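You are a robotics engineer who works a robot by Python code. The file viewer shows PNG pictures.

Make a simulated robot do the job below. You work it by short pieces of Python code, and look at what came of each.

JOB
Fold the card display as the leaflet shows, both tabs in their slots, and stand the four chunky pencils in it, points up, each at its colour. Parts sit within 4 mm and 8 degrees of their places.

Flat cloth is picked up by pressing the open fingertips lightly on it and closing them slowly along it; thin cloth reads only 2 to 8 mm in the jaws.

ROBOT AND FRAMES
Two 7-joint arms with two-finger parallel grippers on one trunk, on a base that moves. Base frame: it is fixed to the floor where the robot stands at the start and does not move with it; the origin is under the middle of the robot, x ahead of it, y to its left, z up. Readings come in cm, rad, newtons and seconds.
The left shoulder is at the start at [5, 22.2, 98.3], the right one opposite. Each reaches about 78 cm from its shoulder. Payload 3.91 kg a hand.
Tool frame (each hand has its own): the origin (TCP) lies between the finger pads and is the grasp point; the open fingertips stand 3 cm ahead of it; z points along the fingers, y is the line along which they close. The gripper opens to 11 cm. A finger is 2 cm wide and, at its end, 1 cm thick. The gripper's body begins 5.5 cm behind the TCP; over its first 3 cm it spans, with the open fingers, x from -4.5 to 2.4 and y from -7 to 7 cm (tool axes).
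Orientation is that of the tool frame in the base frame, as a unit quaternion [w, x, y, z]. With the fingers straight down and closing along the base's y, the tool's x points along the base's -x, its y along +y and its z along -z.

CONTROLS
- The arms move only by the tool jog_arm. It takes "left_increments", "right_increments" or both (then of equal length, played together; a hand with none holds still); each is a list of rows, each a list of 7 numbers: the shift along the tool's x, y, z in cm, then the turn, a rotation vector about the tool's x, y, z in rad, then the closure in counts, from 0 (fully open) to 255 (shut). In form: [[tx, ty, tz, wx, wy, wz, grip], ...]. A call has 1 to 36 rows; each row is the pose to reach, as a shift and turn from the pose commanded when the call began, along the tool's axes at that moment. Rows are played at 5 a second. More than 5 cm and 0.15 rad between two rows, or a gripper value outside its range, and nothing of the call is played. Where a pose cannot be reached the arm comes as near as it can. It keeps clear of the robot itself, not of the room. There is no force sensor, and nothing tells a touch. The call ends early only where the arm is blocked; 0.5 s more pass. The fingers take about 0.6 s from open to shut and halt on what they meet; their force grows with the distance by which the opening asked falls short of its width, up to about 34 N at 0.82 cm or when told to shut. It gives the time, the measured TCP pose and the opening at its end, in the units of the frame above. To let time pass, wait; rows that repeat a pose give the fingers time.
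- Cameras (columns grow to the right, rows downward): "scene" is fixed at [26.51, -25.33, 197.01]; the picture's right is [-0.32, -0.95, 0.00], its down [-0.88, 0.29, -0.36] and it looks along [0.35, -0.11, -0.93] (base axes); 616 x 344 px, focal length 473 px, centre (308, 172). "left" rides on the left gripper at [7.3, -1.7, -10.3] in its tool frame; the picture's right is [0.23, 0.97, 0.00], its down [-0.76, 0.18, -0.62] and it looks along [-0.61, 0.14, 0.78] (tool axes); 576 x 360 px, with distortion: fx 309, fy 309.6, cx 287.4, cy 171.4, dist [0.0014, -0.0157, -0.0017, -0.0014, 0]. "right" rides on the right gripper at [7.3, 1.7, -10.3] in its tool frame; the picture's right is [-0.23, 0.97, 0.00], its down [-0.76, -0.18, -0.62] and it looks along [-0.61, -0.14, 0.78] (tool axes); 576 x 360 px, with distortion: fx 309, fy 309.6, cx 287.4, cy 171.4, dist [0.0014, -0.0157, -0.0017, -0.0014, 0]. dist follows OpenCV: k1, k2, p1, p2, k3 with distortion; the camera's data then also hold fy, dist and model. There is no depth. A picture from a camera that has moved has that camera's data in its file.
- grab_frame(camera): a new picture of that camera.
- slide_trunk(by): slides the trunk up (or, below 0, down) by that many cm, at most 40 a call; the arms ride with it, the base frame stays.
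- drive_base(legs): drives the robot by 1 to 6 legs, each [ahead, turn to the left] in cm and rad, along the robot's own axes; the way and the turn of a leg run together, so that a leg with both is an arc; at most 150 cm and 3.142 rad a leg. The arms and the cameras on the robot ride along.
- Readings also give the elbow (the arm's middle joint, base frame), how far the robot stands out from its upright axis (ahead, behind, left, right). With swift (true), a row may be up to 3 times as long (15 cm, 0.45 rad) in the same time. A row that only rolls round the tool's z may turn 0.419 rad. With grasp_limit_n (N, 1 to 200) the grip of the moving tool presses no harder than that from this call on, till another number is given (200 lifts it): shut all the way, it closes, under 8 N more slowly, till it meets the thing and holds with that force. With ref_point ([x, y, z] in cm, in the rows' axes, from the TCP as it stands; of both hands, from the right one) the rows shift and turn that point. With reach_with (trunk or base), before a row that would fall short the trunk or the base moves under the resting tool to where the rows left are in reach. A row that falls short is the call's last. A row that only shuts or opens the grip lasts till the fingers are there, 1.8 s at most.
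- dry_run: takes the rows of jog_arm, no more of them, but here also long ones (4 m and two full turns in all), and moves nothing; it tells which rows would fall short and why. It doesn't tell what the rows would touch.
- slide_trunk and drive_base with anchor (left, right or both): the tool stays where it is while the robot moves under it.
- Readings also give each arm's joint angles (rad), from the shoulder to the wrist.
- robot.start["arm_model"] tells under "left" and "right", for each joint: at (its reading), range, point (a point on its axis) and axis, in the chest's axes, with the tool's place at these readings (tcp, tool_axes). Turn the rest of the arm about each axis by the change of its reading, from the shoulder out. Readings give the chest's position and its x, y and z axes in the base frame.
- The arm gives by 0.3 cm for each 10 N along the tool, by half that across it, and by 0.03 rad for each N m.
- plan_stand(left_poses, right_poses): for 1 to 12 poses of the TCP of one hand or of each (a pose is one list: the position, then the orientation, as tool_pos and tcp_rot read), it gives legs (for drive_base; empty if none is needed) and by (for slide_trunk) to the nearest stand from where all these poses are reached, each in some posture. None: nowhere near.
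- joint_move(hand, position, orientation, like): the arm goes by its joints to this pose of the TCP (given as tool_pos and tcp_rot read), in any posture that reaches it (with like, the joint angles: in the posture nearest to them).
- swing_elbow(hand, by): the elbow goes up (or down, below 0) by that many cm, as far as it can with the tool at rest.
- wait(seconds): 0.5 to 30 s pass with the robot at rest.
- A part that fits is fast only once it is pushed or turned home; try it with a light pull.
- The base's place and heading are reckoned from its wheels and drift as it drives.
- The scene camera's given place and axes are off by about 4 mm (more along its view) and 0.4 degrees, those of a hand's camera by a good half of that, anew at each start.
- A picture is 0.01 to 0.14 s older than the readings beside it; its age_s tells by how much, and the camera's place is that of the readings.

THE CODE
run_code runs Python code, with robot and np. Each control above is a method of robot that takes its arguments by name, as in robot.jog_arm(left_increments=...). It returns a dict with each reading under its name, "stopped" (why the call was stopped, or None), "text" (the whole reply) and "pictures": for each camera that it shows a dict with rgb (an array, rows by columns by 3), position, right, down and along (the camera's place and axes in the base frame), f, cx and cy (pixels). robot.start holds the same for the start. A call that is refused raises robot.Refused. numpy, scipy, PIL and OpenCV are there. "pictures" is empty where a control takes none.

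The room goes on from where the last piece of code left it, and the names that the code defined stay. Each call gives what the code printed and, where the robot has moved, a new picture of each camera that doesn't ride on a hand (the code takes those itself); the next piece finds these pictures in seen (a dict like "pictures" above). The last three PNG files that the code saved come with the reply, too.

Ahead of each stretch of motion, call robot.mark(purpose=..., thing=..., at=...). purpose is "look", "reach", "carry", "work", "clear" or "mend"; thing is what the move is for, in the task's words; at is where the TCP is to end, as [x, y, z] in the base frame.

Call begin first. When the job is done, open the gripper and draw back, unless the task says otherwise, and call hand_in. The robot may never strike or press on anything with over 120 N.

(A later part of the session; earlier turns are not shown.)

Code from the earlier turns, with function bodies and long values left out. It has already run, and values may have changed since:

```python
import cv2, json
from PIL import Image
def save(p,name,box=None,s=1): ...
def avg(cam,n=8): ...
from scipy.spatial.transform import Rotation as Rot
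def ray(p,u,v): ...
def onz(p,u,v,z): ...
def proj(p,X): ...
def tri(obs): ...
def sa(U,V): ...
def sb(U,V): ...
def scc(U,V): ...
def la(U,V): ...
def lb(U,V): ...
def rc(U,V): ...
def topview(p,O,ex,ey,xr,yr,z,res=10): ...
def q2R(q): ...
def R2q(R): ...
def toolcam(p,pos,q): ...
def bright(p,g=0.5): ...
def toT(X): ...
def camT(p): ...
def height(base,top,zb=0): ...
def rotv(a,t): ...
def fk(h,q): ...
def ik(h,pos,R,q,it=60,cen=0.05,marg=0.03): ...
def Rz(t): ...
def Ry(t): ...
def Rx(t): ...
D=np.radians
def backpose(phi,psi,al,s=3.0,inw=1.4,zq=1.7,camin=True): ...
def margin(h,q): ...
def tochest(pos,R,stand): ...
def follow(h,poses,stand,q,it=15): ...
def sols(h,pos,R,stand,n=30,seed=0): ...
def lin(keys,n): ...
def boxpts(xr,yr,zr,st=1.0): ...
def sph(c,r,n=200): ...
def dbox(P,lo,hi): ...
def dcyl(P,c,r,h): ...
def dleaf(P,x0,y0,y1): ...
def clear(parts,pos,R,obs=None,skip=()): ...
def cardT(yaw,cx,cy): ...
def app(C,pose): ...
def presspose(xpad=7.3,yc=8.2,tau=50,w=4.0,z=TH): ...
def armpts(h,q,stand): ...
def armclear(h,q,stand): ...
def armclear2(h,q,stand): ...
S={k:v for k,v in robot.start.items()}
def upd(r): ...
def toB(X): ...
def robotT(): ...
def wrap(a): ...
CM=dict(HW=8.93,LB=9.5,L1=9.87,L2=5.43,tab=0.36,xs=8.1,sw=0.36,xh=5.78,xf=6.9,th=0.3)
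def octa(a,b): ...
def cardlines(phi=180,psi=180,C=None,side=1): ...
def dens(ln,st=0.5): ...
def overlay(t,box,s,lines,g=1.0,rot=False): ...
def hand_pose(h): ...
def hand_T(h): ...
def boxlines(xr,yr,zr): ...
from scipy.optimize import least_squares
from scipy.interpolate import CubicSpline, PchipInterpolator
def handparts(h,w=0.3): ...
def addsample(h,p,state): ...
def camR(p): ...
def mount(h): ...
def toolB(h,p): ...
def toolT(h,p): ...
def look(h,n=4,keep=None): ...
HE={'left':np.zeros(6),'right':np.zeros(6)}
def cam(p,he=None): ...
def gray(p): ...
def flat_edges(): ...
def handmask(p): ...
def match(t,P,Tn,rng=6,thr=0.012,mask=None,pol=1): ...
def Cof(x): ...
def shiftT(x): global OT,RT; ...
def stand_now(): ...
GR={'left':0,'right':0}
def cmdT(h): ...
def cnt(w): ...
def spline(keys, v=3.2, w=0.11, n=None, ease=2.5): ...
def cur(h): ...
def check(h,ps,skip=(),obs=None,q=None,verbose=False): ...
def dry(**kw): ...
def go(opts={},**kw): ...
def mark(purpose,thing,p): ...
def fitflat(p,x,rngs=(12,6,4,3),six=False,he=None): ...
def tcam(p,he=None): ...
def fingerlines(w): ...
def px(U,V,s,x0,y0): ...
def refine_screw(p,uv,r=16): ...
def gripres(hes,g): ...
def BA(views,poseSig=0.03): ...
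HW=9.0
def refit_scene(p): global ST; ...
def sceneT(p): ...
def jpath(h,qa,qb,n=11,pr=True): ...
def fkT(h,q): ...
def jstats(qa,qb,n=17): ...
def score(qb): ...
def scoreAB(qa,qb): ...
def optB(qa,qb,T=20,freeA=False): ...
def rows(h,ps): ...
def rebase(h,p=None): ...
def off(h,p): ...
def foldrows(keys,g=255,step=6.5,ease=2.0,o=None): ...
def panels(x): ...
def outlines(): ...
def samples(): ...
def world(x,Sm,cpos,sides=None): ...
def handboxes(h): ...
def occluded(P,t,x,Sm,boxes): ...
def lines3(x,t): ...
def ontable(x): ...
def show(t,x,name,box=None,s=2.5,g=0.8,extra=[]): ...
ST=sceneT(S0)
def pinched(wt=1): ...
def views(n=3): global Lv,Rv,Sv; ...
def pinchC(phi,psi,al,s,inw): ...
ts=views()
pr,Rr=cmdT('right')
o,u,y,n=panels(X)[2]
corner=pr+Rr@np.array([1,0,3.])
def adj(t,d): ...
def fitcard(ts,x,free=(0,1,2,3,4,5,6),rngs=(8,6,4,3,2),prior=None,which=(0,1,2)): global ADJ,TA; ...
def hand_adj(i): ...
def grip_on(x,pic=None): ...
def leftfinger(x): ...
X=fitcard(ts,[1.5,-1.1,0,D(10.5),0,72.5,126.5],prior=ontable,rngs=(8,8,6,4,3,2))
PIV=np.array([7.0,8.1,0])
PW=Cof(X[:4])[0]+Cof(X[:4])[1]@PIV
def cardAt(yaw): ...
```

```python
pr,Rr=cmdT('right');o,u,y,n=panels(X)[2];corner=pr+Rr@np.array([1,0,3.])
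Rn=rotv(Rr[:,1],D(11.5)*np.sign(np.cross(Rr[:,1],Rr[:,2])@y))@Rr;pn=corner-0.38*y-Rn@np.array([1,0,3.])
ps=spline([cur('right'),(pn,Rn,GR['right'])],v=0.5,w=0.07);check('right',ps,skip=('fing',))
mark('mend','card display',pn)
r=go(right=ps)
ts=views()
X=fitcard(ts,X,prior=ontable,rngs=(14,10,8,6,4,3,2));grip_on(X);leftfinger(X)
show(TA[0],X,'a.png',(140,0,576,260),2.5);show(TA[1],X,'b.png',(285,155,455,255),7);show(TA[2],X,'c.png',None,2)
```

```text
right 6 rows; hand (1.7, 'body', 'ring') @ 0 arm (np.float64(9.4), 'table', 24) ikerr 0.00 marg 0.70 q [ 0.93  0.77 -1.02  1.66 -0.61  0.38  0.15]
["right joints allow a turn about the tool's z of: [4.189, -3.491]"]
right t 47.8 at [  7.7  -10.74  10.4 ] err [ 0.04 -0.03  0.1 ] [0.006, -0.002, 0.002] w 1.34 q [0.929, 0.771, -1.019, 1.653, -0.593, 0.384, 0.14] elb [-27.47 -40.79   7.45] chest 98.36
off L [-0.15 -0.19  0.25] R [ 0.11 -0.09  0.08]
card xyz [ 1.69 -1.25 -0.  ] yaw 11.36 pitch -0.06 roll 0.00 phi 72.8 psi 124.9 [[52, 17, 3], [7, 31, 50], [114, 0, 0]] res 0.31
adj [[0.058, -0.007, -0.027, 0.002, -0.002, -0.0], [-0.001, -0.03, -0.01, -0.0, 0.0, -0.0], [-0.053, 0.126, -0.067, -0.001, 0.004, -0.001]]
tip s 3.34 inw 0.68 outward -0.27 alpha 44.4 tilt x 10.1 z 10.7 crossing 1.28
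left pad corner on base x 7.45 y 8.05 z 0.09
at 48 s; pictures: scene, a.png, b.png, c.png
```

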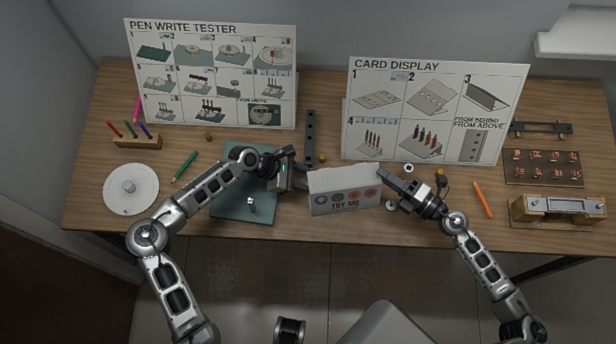

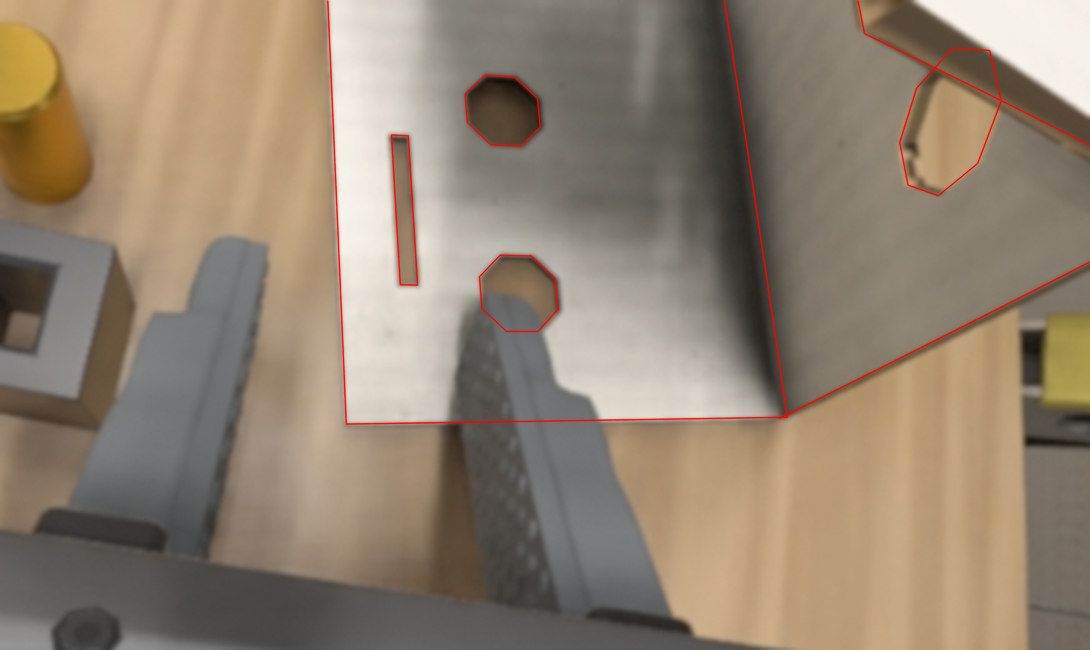

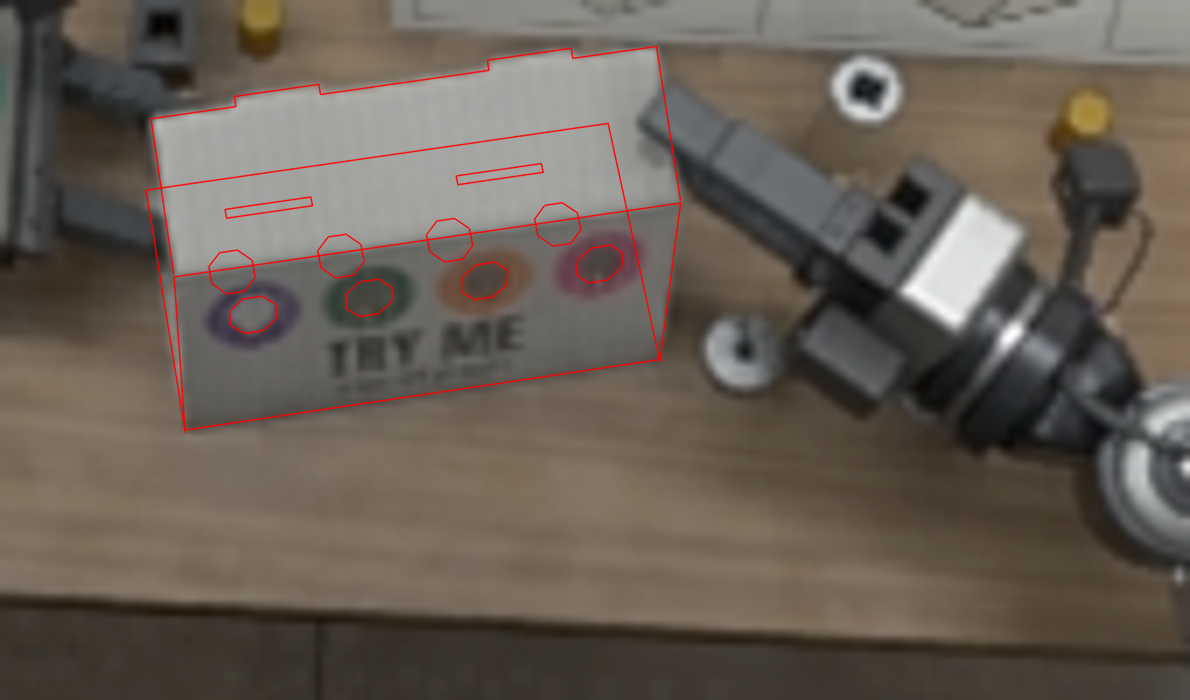

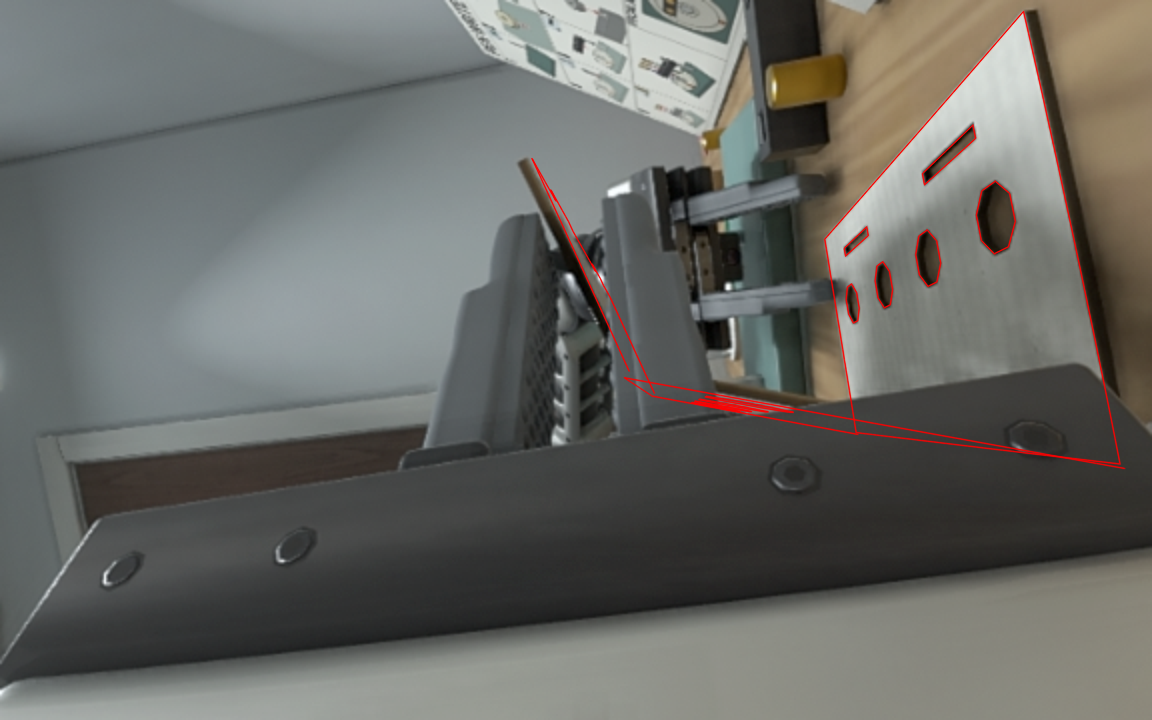

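```python
CX=X[:4].copy();CX[2]=0
oR=hand_adj(2)[0]-cmdT('right')[0];print(oR);oR=np.array([0.04,0.0,0.07])
p1,R1=pinchC(72.8,113.5,44.4,3.4,0.72)
ps=spline([cur('right'),(p1-oR,R1,GR['right'])],v=0.5,w=0.05);check('right',ps,skip=('fing',));print(p1-oR-cmdT('right')[0])
mark('work','card display',p1)
r=go(dict(grasp_limit_n=200),right=ps+[(p1-oR,R1,255)])
ts=views()
X=fitcard(ts,X+[0,0,0,0,0,0,-10,0],prior=pinched(),rngs=(14,10,8,6,4,3,2));G=grip_on(X);leftfinger(X)
show(TA[0],X,'a.png',(140,0,576,260),2.5);show(TA[1],X,'b.png',(285,155,455,255),7);show(TA[2],X,'c.png',None,2)
```

```text
[0.08 0.04 0.  ]
right 3 rows; hand (0.7, 'body', 'disc') @ 2 arm (np.float64(7.8), 'table', 24) ikerr 0.00 marg 0.87 q [ 0.86  0.72 -0.94  1.61 -0.58  0.45  0.03]
[ 0.2   0.07 -0.59]
["right joints allow a turn about the tool's z of: [4.189, -3.491]"]
right t 49.4 at [  7.91 -10.7    9.56] err [ 0.06 -0.06 -0.15] [0.003, -0.004, -0.004] w 0.18 q [0.848, 0.723, -0.932, 1.611, -0.576, 0.445, 0.023] elb [-27.91 -40.27   5.93] chest 98.36
off L [-0.13 -0.19  0.29] R [-0.03  0.03 -0.15]
card xyz [ 1.65 -1.14  0.2 ] yaw 10.79 pitch 1.20 roll 0.00 phi 69.4 psi 119.2 [[49, 17, 11], [5, 52, 50], [112, 0, 2]] res 0.35
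adj [[0.036, -0.013, -0.014, 0.004, -0.005, -0.003], [0.001, -0.038, -0.013, -0.0, 0.0, -0.0], [-0.006, 0.171, -0.118, 0.003, 0.008, -0.003]]
tip s 2.74 inw 0.85 outward -0.18 alpha 44.2 tilt x 1.1 z 0.5 crossing 0.52
left pad corner on base x 7.43 y 8.03 z 0.09
at 49 s; pictures: scene, a.png, b.png, c.png
```

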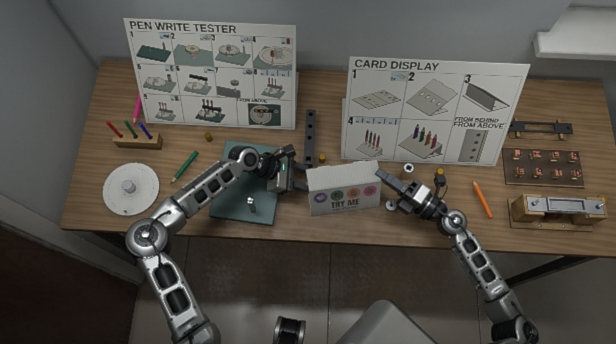

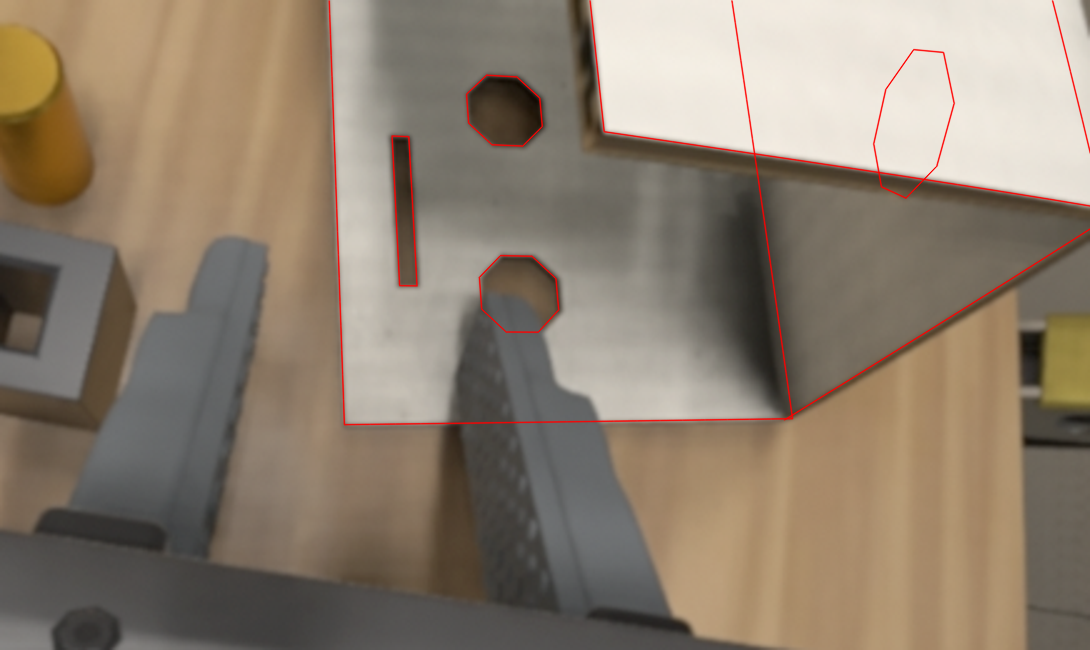

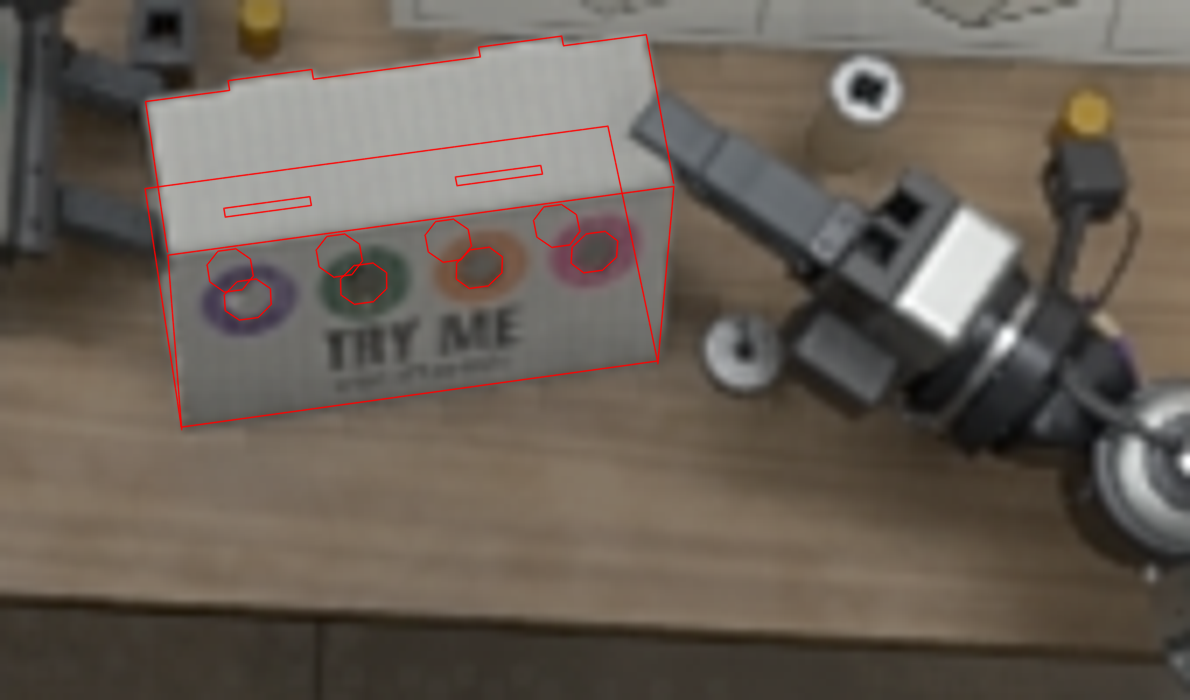

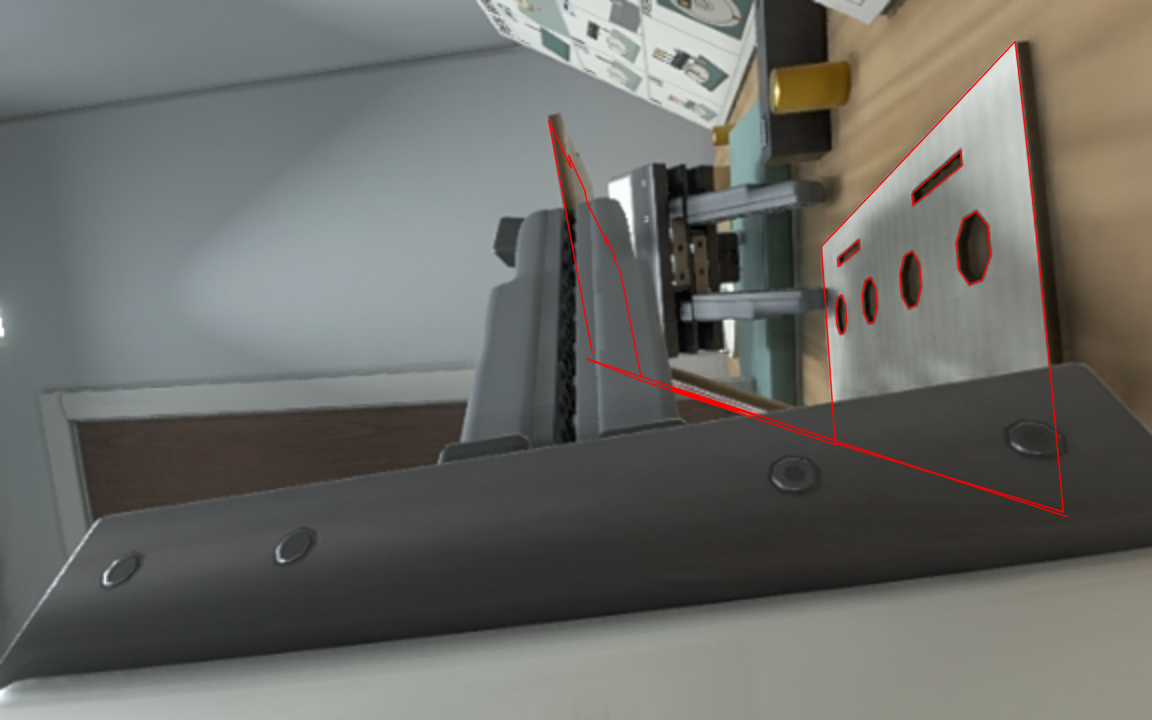

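```python
PW=Cof(X[:4])[0]+Cof(X[:4])[1]@PIV;PW[2]=0;print(PW)
GRIP=dict(al=44.2,s=2.74,inw=0.85,out=-0.1);oR=np.array([0,0.05,0])
def pinchY(phi,psi,yaw,ds=0,dz=0):
    global CX
    CX=cardAt(yaw);p,R=pinchC(phi,psi,GRIP['al'],GRIP['s']+ds,GRIP['inw']);return p-R[:,1]*GRIP['out']+[0,0,dz],R
def pathY(keys,g=255,step=5.5,ease=2.0,lin=4):
    K=np.array([list(k)+[0]*(5-len(k)) for k in keys],float);d=[]
    for a,b in zip(K[:-1],K[1:]):
        (pa,Ra),(pb,Rb)=pinchY(*a),pinchY(*b);d.append(max(np.degrees(Rot.from_matrix(Ra@Rb.T).magnitude()),np.linalg.norm(pb-pa)*lin,1e-3)/step)
    s=np.r_[0,np.cumsum(d)];N=max(1,int(np.ceil(s[-1]+min(ease,s[-1]*1.2))));tt=np.arange(N)+.5;sp=np.minimum(1,np.minimum(tt,N-tt)/ease);c=np.cumsum(sp)/sp.sum()*s[-1]
    return [(pinchY(*k)[0]-oR,pinchY(*k)[1],g) for k in PchipInterpolator(s,K)(c)]
k0=(69.0,118.5,10.8);p,R=pinchY(*k0);print(p-oR-cmdT('right')[0],Rot.from_matrix(R@cmdT('right')[1].T).as_rotvec())
ps=pathY([k0,(68,103,4),(58,86,0),(44,76,0)]);check('right',ps,skip=('fing',),verbose=True);dry(right=ps)
```

```text
[7.01 8.13 0.  ]
[-0.12  0.12 -0.3 ] [ 0.   -0.02 -0.01]
[  7.53 -10.52   9.39] (0.6, 'body', 'disc') (np.float64(7.6), 'table', 24) [ 0.84  0.73 -0.94  1.64 -0.58  0.41  0.03]
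[  6.95 -10.53   9.34] (1.5, 'body', 'table') (np.float64(8.6), 'table', 25) [ 0.9   0.79 -1.03  1.7  -0.6   0.32  0.14]
[  6.29 -10.51   9.26] (2.0, 'body', 'table') (np.float64(9.9), 'table', 27) [ 1.02  0.86 -1.18  1.78 -0.63  0.21  0.3 ]
[  5.79 -10.48   9.18] (2.4, 'body', 'table') (np.float64(10.9), 'table', 27) [ 1.17  0.9  -1.37  1.83 -0.63  0.12  0.45]
[  5.49 -10.44   9.09] (2.8, 'body', 'table') (np.float64(11.8), 'table', 27) [ 1.33  0.92 -1.55  1.86 -0.61  0.06  0.57]
[  5.34 -10.4    8.94] (3.2, 'body', 'table') (np.float64(12.8), 'table', 27) [ 1.5   0.92 -1.74  1.87 -0.56  0.02  0.67]
[  5.32 -10.36   8.73] (3.7, 'body', 'ring') (np.float64(13.8), 'table', 27) [ 1.66  0.89 -1.9   1.88 -0.5   0.01  0.76]
[  5.41 -10.34   8.49] (3.9, 'body', 'ring') (np.float64(14.7), 'table', 27) [ 1.77  0.85 -2.02  1.86 -0.43  0.03  0.83]
[  5.62 -10.33   8.23] (3.9, 'cam', 'peg') (np.float64(15.1), 'peg', 27) [ 1.86  0.81 -2.1   1.84 -0.38  0.08  0.91]
[  5.93 -10.32   7.96] (3.9, 'cam', 'peg') (np.float64(15.4), 'peg', 27) [ 1.91  0.77 -2.16  1.79 -0.35  0.14  0.99]
[  6.28 -10.32   7.65] (3.9, 'cam', 'peg') (np.float64(15.6), 'peg', 27) [ 1.94  0.73 -2.19  1.74 -0.33  0.22  1.07]
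[  6.65 -10.32   7.29] (3.9, 'cam', 'peg') (np.float64(15.7), 'peg', 27) [ 1.95  0.69 -2.21  1.69 -0.33  0.3   1.15]
[  7.04 -10.32   6.88] (3.9, 'cam', 'peg') (np.float64(15.9), 'peg', 27) [ 1.95  0.65 -2.21  1.62 -0.33  0.4   1.24]
[  7.33 -10.32   6.54] (3.9, 'cam', 'peg') (np.float64(16.0), 'peg', 27) [ 1.93  0.63 -2.2   1.57 -0.35  0.47  1.31]
[  7.42 -10.32   6.42] (3.9, 'cam', 'peg') (np.float64(16.0), 'peg', 27) [ 1.92  0.63 -2.17  1.55 -0.39  0.5   1.35]
right 15 rows; hand (0.6, 'body', 'disc') @ 0 arm (np.float64(7.6), 'table', 24) ikerr 0.00 marg 0.36 q [ 1.92  0.63 -2.17  1.55 -0.39  0.5   1.35]
every row is in reach
at 49 s; pictures: scene
```

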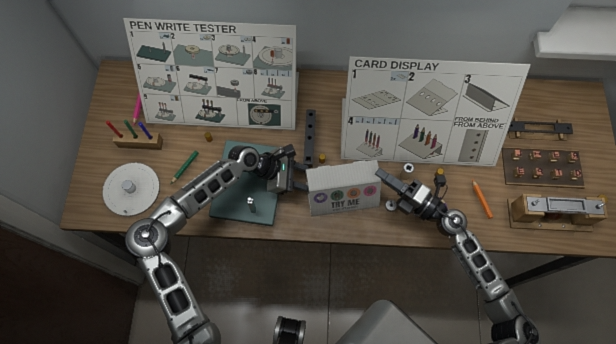

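```python
ps=pathY([(69.0,117.8,10.8,0,0.28),(68,103,4,0,0.1),(58,86,0,0,0),(44,76,0,0,0)])
mark('work','card display',ps[-1][0])
r=go(right=ps)
ts=views()
X=fitcard(ts,[0,0,0,0,0,44,76],prior=pinched(),rngs=(12,10,8,6,4,3,2));G=grip_on(X);leftfinger(X)
show(TA[0],X,'a.png',(200,0,500,230),4.5);show(TA[1],X,'b.png',(285,145,455,235),7);show(TA[2],X,'c.png',None,2.5)
```

```text
["right joints allow a turn about the tool's z of: [2.094, -4.887]"]
right t 52.9 at [  7.42 -10.31   6.48] err [-0.    0.02  0.06] [-0.002, 0.001, 0.003] w 0.18 q [1.984, 0.59, -2.274, 1.545, -0.213, 0.487, 1.227] elb [-21.61 -37.54  29.44] chest 98.1
off L [-0.11 -0.19  0.27] R [0.12 0.11 0.16]
card xyz [-0.07  0.24 -0.01] yaw 0.20 pitch -0.12 roll 0.00 phi 43.1 psi 76.7 [[8, 29, 24], [0, 70, 43], [99, 34, 1]] res 0.36
adj [[0.019, -0.052, -0.208, 0.003, 0.001, -0.002], [-0.028, 0.019, 0.006, 0.0, 0.0, 0.0], [-0.054, -0.026, -0.075, -0.002, 0.0, -0.004]]
tip s 2.64 inw 0.63 outward 0.04 alpha 44.6 tilt x 0.0 z -0.1 crossing 0.62
left pad corner on base x 7.46 y 7.82 z -0.07
at 53 s; pictures: scene, a.png, b.png, c.png
```

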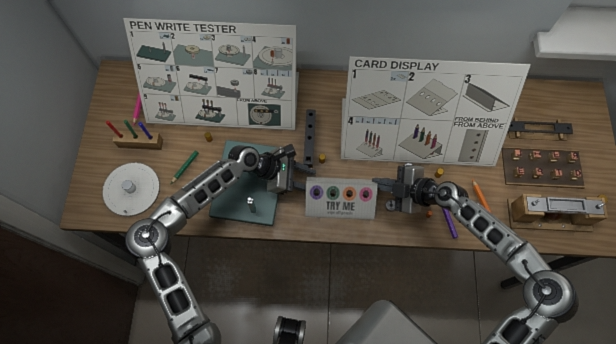

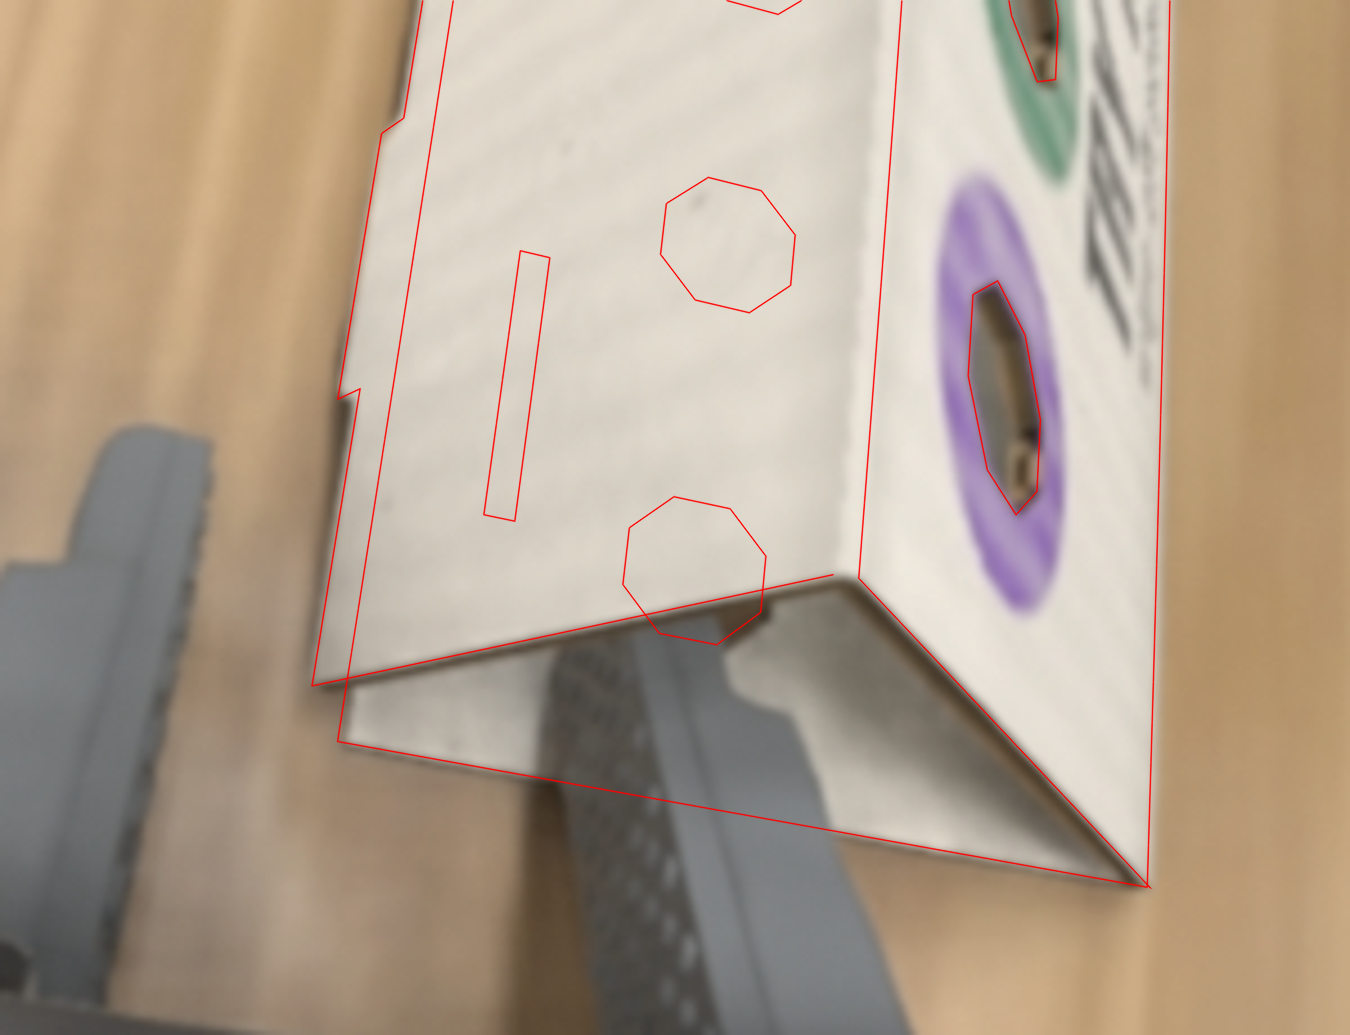

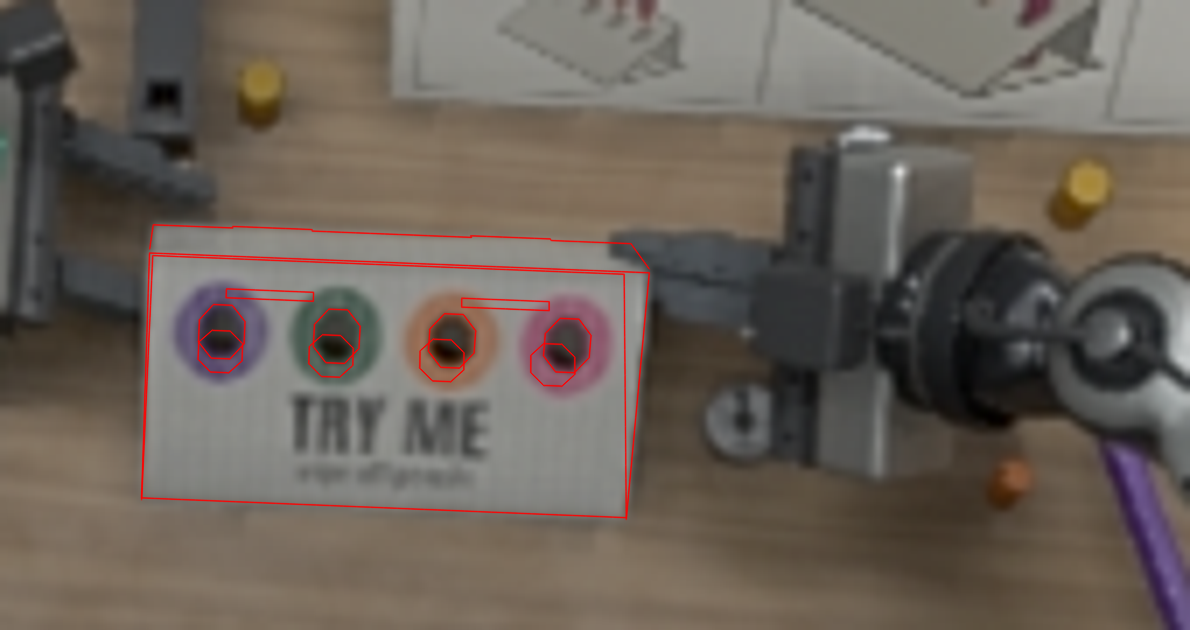

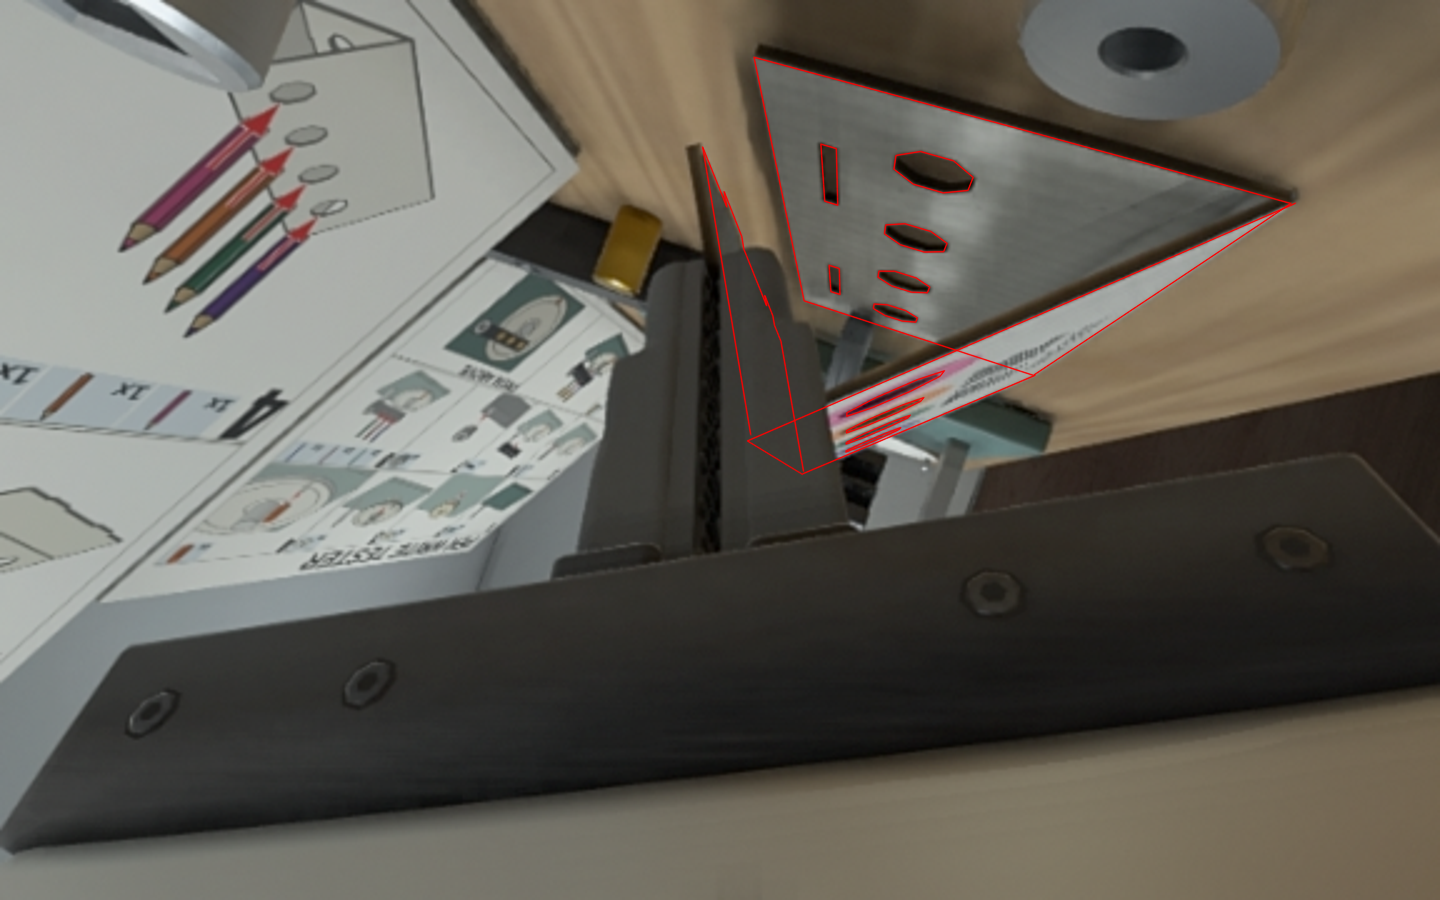

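```python
def circ(c,r,z): t=np.linspace(0,2*np.pi,40);return np.stack([c[0]+r*np.cos(t),c[1]+r*np.sin(t),z+0*t],1)
def overlay(t,box,s,lines,g=1.0,rot=False):
    box=box or (0,0,t['rgb'].shape[1],t['rgb'].shape[0])
    im=Image.fromarray(bright(t,g)).crop(box); im=np.array(im.resize((int(im.width*s),int(im.height*s)),Image.BICUBIC))
    off_=0.5 if 'dist' in t else 0
    for ln,c in lines:
        X_=dens(ln); k=(X_-t['position'])@t['along']>0.55*np.linalg.norm(X_-t['position'],axis=1)
        if not k.any():continue
        uv=(proj(t,X_)+off_-np.array(box[:2]))*s-0.5
        if len(uv)==1: cv2.circle(im,tuple(uv[0].round().astype(int).tolist()),3,c,1);continue
        for i in np.nonzero(k[:-1]&k[1:])[0]: cv2.line(im,tuple((uv[i]*16).round().astype(int).tolist()),tuple((uv[i+1]*16).round().astype(int).tolist()),c,1,cv2.LINE_AA,4)
    return im[::-1,::-1].copy() if rot else im
ex_=[]
for z,c in((5.0,(0,0,255)),(5.4,(0,255,0)),(5.8,(255,0,0))):
    ctr=onz(ST,*sa(866,194),z);ex_.append((circ(ctr,1.25,z),c));print(z,ctr)
save(overlay(TA[2],(0,0,200,120),5,ex_,0.8),'a.png')
PW=Cof(X[:4])[0]+Cof(X[:4])[1]@PIV;PW[2]=0;GRIP.update(al=44.6,s=2.64,inw=0.63,out=0.03);print(PW)
for k in[(43.1,76.7,0.2),(36.3,67,0.2),(35.4,67,0.2,0.9),(38,54,0.2,0.9),(35,55,0.2,0.9),(35,55,0.2,1.2)]:
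    p,R=pinchY(*k);print(k,p,clear(handparts('right',0.6),p,R,skip=('fing',)))
print(cmdT('right')[0])
# left finger against the closed wedge
p,R=hand_adj(0);F=handparts('left',3.88+0.24)['fing']@R.T+p;Xf=X.copy();Xf[5:7]=35,55;o,u,y,n=panels(Xf)[1]
for dy in(0,0.2,0.4):
    Q=F+[0,dy,0]-o;print(dy,dbox(np.stack([Q@u,Q@y,Q@n],1),(0,-9,-.1),(10,9,.1)).min())
```

```text
5.0 [ 12.79 -17.11   5.  ]
5.4 [ 12.63 -17.02   5.4 ]
5.8 [ 12.46 -16.94   5.8 ]
[6.9  8.36 0.  ]
(43.1, 76.7, 0.2) [  7.55 -10.24   6.47] (4.1, 'cam', 'peg')
(36.3, 67, 0.2) [  8.16 -10.24   5.5 ] (2.6, 'body', 'tube')
(35.4, 67, 0.2, 0.9) [  8.44 -10.24   4.49] (1.5, 'body', 'tube')
(38, 54, 0.2, 0.9) [  7.91 -10.24   4.81] (1.2, 'body', 'tube')
(35, 55, 0.2, 0.9) [  8.17 -10.24   4.39] (0.7, 'body', 'tube')
(35, 55, 0.2, 1.2) [  8.17 -10.24   4.09] (0.4, 'body', 'tube')
[  7.42 -10.32   6.42]
0 0.24535680082304331
0.2 0.3104641151036271
0.4 0.399290105682861
at 53 s; pictures: a.png
```

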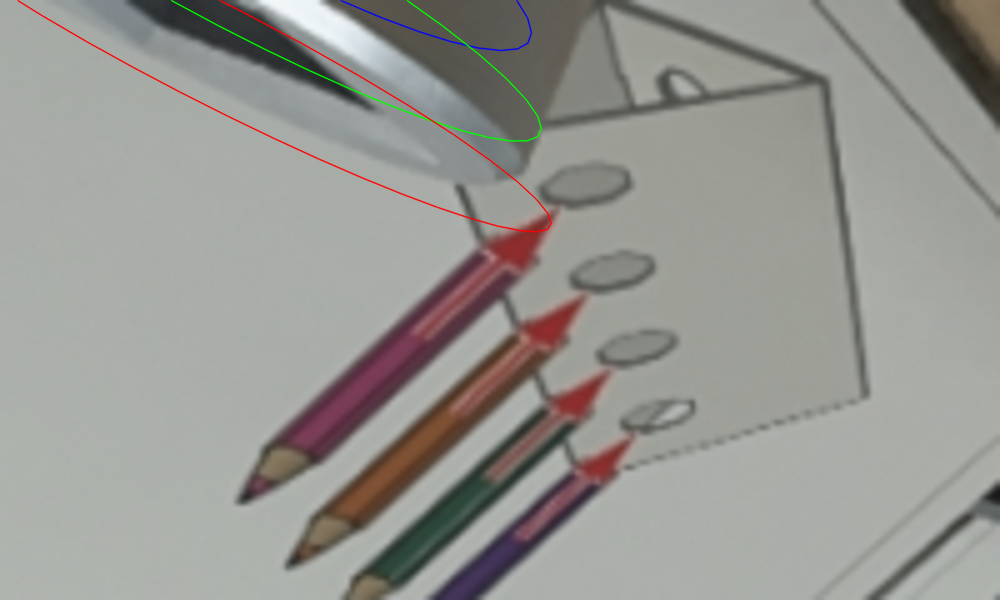

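```python
oR=np.array([0.08,0.08,0.05])
ps=pathY([(43.1,76.7,0.2),(35.9,67.3,0.2)],step=3.5);check('right',ps,skip=('fing',))
mark('work','card display',ps[-1][0])
r=go(right=ps)
ps=pathY([(35.9,67.3,0.2,0),(35.6,67.6,0.2,1.15)],step=1.2);check('right',ps,skip=('fing',))
mark('work','card display',ps[-1][0])
r=go(dict(grasp_limit_n=10),right=[cur('right')]+ps)
ts=views()
X=fitcard(ts,np.r_[X[:5],35.5,67.5],prior=pinched(),rngs=(8,6,4,3,2));G=grip_on(X);leftfinger(X)
show(TA[0],X,'a.png',(200,0,500,230),4.5);show(TA[2],X,'c.png',(230,0,560,240),4.3)
```

```text
right 7 rows; hand (2.4, 'body', 'tube') @ 6 arm (np.float64(15.3), 'tube', 27) ikerr 0.00 marg 0.31 q [ 1.82  0.54 -2.06  1.31 -0.46  0.84  1.59]
["right joints allow a turn about the tool's z of: [1.745, -4.887]"]
right t 54.6 at [  8.19 -10.31   5.53] err [0.07 0.01 0.14] [0.003, -0.002, -0.003] w 0.18 q [1.906, 0.492, -2.225, 1.309, -0.258, 0.799, 1.471] elb [-19.65 -35.28  28.03] chest 98.24
right 6 rows; hand (1.3, 'body', 'tube') @ 4 arm (np.float64(14.3), 'tube', 27) ikerr 0.00 marg 0.38 q [ 1.76  0.54 -2.    1.29 -0.53  0.85  1.61]
["right joints allow a turn about the tool's z of: [1.745, -4.887]"]
right t 56.5 at [  8.42 -10.25   4.58] err [0.   0.07 0.35] [0.008, -0.01, 0.002] w 0.23 q [1.873, 0.487, -2.213, 1.281, -0.257, 0.803, 1.443] elb [-19.11 -34.97  27.08] chest 98.21
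off L [-0.14 -0.15  0.3 ] R [ 0.09 -0.04  0.44]
card xyz [-0.11  0.2   0.22] yaw 0.04 pitch 1.26 roll 0.00 phi 35.9 psi 69.9 [[8, 30, 21], [0, 70, 0], [63, 0, 5]] res 0.29
adj [[0.001, -0.011, 0.004, 0.002, -0.002, 0.001], [-0.039, -0.018, -0.003, -0.0, 0.0, -0.0], [-0.025, 0.083, -0.093, -0.002, 0.002, -0.004]]
tip s 3.59 inw 0.66 outward 0.01 alpha 44.1 tilt x 0.7 z 0.7 crossing 1.55
left pad corner on base x 7.48 y 7.95 z 0.11
at 57 s; pictures: scene, a.png, c.png
```

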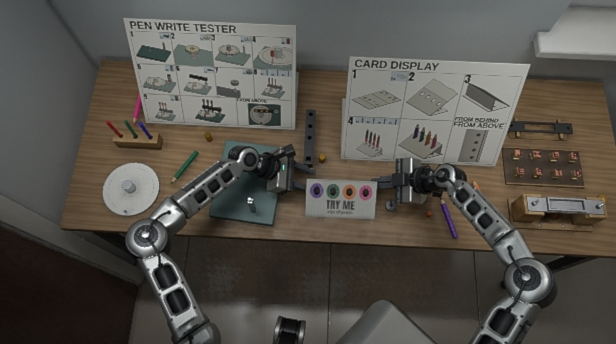

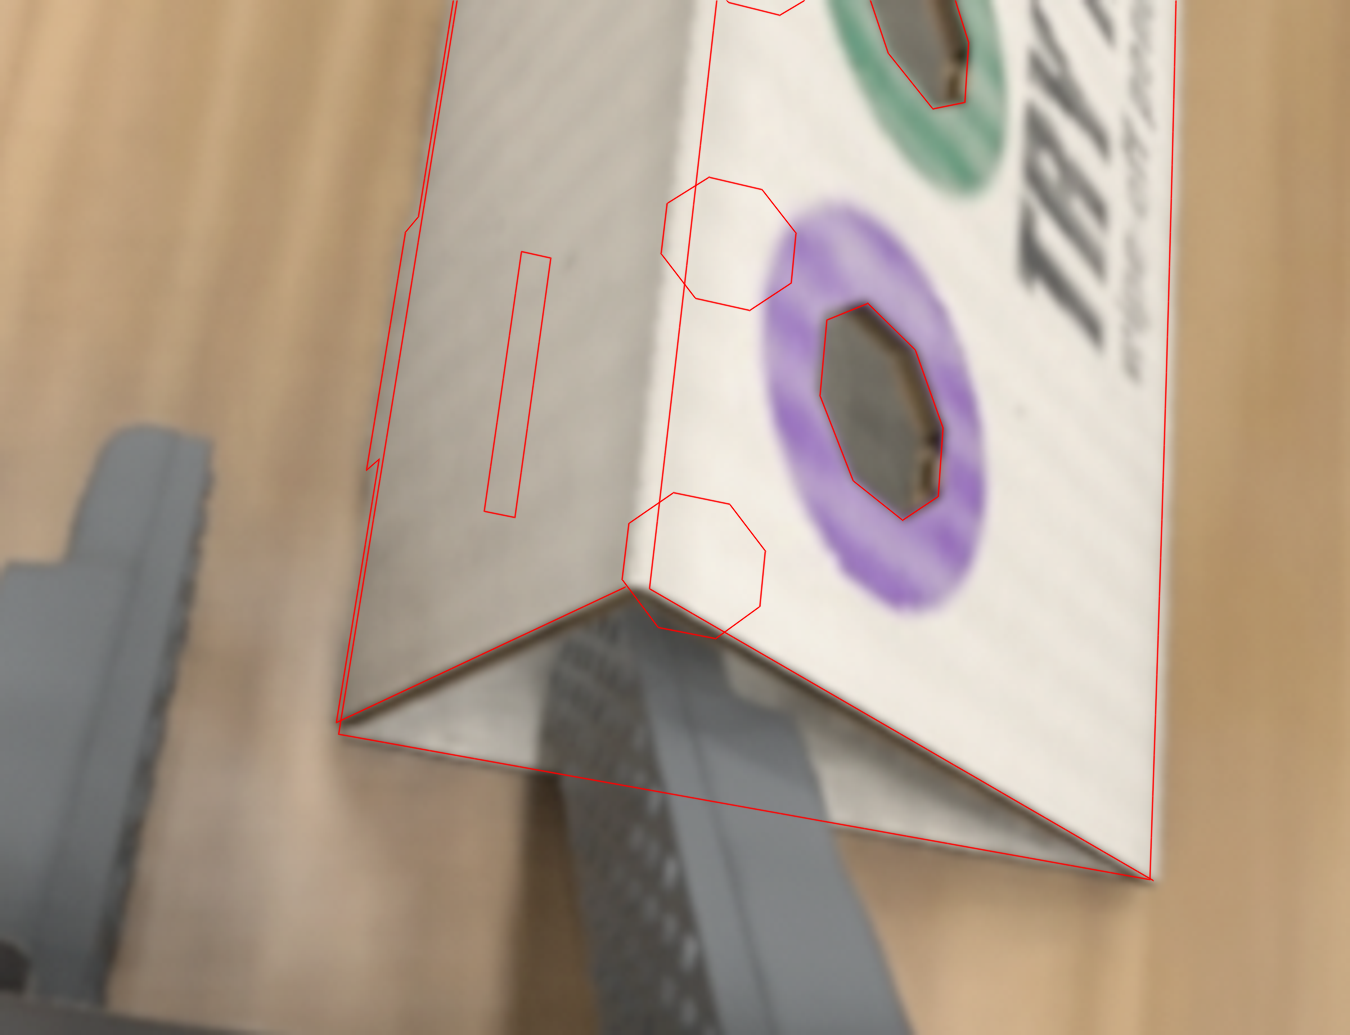

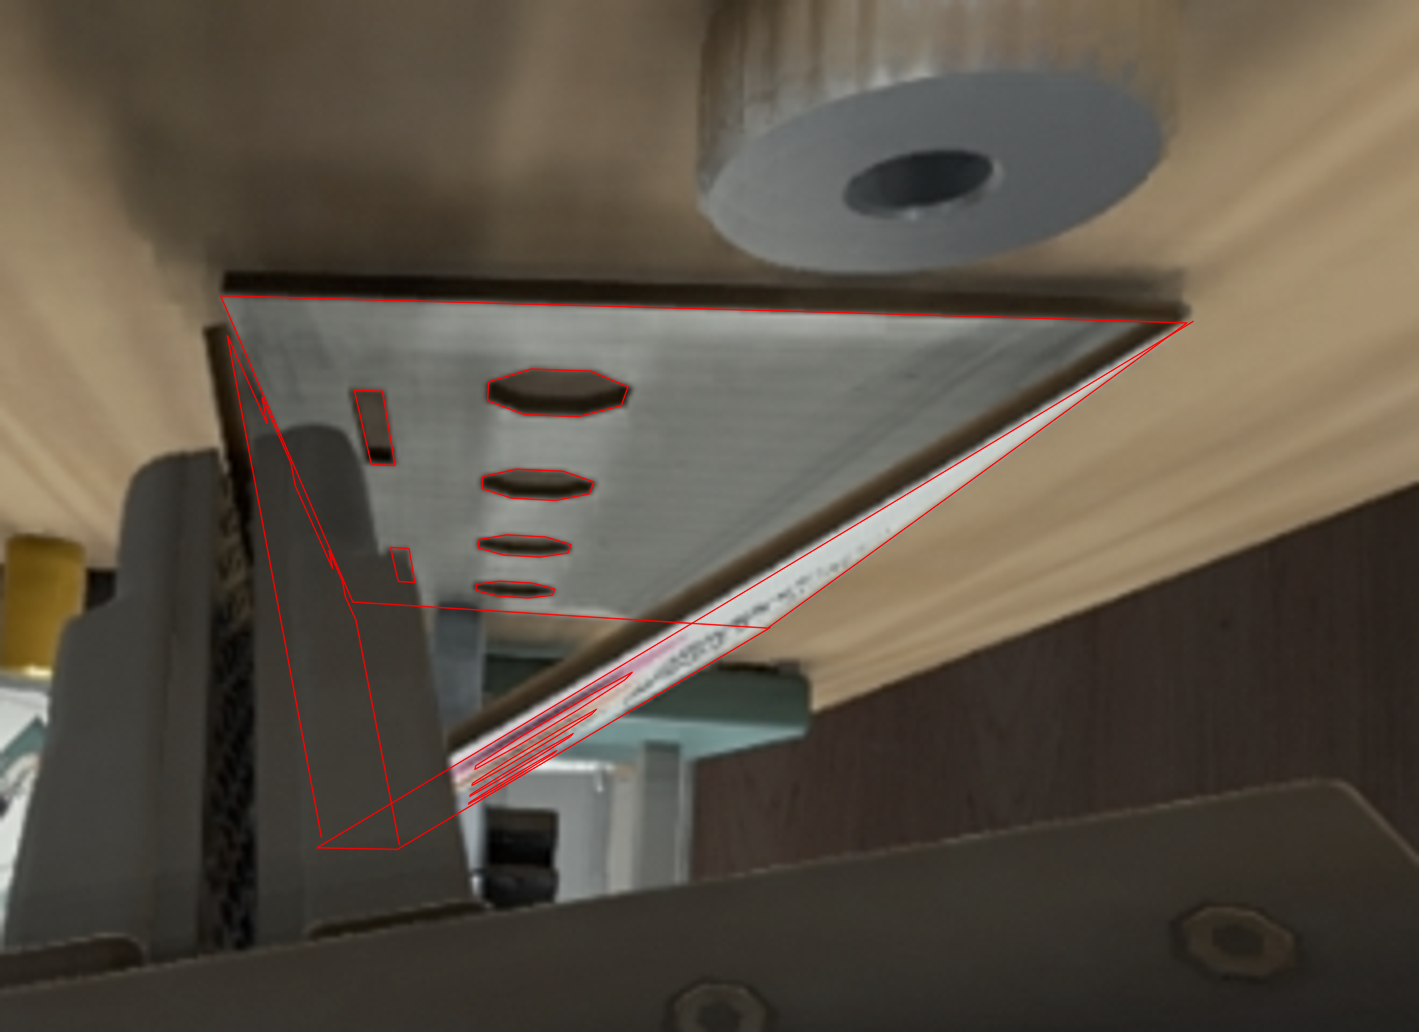

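```python
GRIP.update(al=44.4,s=3.59,inw=0.65,out=0.02);PW=Cof(X[:4])[0]+Cof(X[:4])[1]@PIV;PW[2]=0;print(PW)
oR=np.array([0.06,0.05,0.08])
ps=pathY([(35.4,68,0.1),(37.6,66,0.1),(38.4,60,0.1),(38.4,55,0.1)],step=2.5,ease=1.5);check('right',ps,skip=('fing',));print(ps[0][0]-cmdT('right')[0])
mark('work','card display',ps[-1][0])
r=go(dict(grasp_limit_n=200),right=[cur('right')]+ps)
ts=views(5)
X=fitcard(ts,np.r_[X[:2],0,X[3],0,38.4,55],prior=pinched(),rngs=(6,4,3,2));G=grip_on(X);leftfinger(X)
def tabpos(x):
    b,f,k=panels(x);t=k[0]+(CM['L2']+CM['tab'])*k[1]-b[0];print('tab tip on base x %.2f (slot %.2f) above top %.2f'%(t@b[1],CM['xs'],t@b[3]-CM['th']/2))
tabpos(X)
save(overlay(TA[0],(270,10,400,190),6,[],0.9),'a.png');show(TA[0],X,'b.png',(270,10,400,190),6);save(overlay(TA[2],(230,20,400,150),8,[],0.6),'c.png')
```

```text
[6.88 8.3  0.  ]
right 7 rows; hand (1.2, 'body', 'tube') @ 6 arm (np.float64(14.3), 'tube', 27) ikerr 0.00 marg 0.39 q [ 1.74  0.5  -1.97  1.18 -0.51  1.03  1.71]
[-0.18 -0.02  0.31]
["right joints allow a turn about the tool's z of: [1.571, -4.887]"]
right t 58.6 at [  7.84 -10.35   4.69] err [ 0.06 -0.01 -0.04] [0.004, -0.002, -0.003] w 0.17 q [1.871, 0.435, -2.234, 1.187, -0.215, 0.97, 1.552] elb [-18.65 -33.54  27.14] chest 98.22
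off L [-0.13 -0.16  0.26] R [0.04 0.02 0.01]
card xyz [-0.14  0.25  0.02] yaw -0.51 pitch 0.06 roll 0.00 phi 36.9 psi 55.9 [[25, 30, 27], [0, 70, 0], [52, 0, 4]] res 0.32
adj [[0.079, 0.017, -0.05, 0.002, -0.004, 0.003], [-0.01, -0.013, 0.002, -0.0, 0.0, -0.0], [0.045, 0.033, -0.057, -0.0, 0.001, -0.002]]
tip s 3.50 inw 0.68 outward 0.09 alpha 44.1 tilt x -0.8 z -0.4 crossing 1.45
left pad corner on base x 7.57 y 7.98 z 0.06
tab tip on base x 8.26 (slot 8.19) above top 0.05
at 59 s; pictures: scene, a.png, b.png, c.png
```

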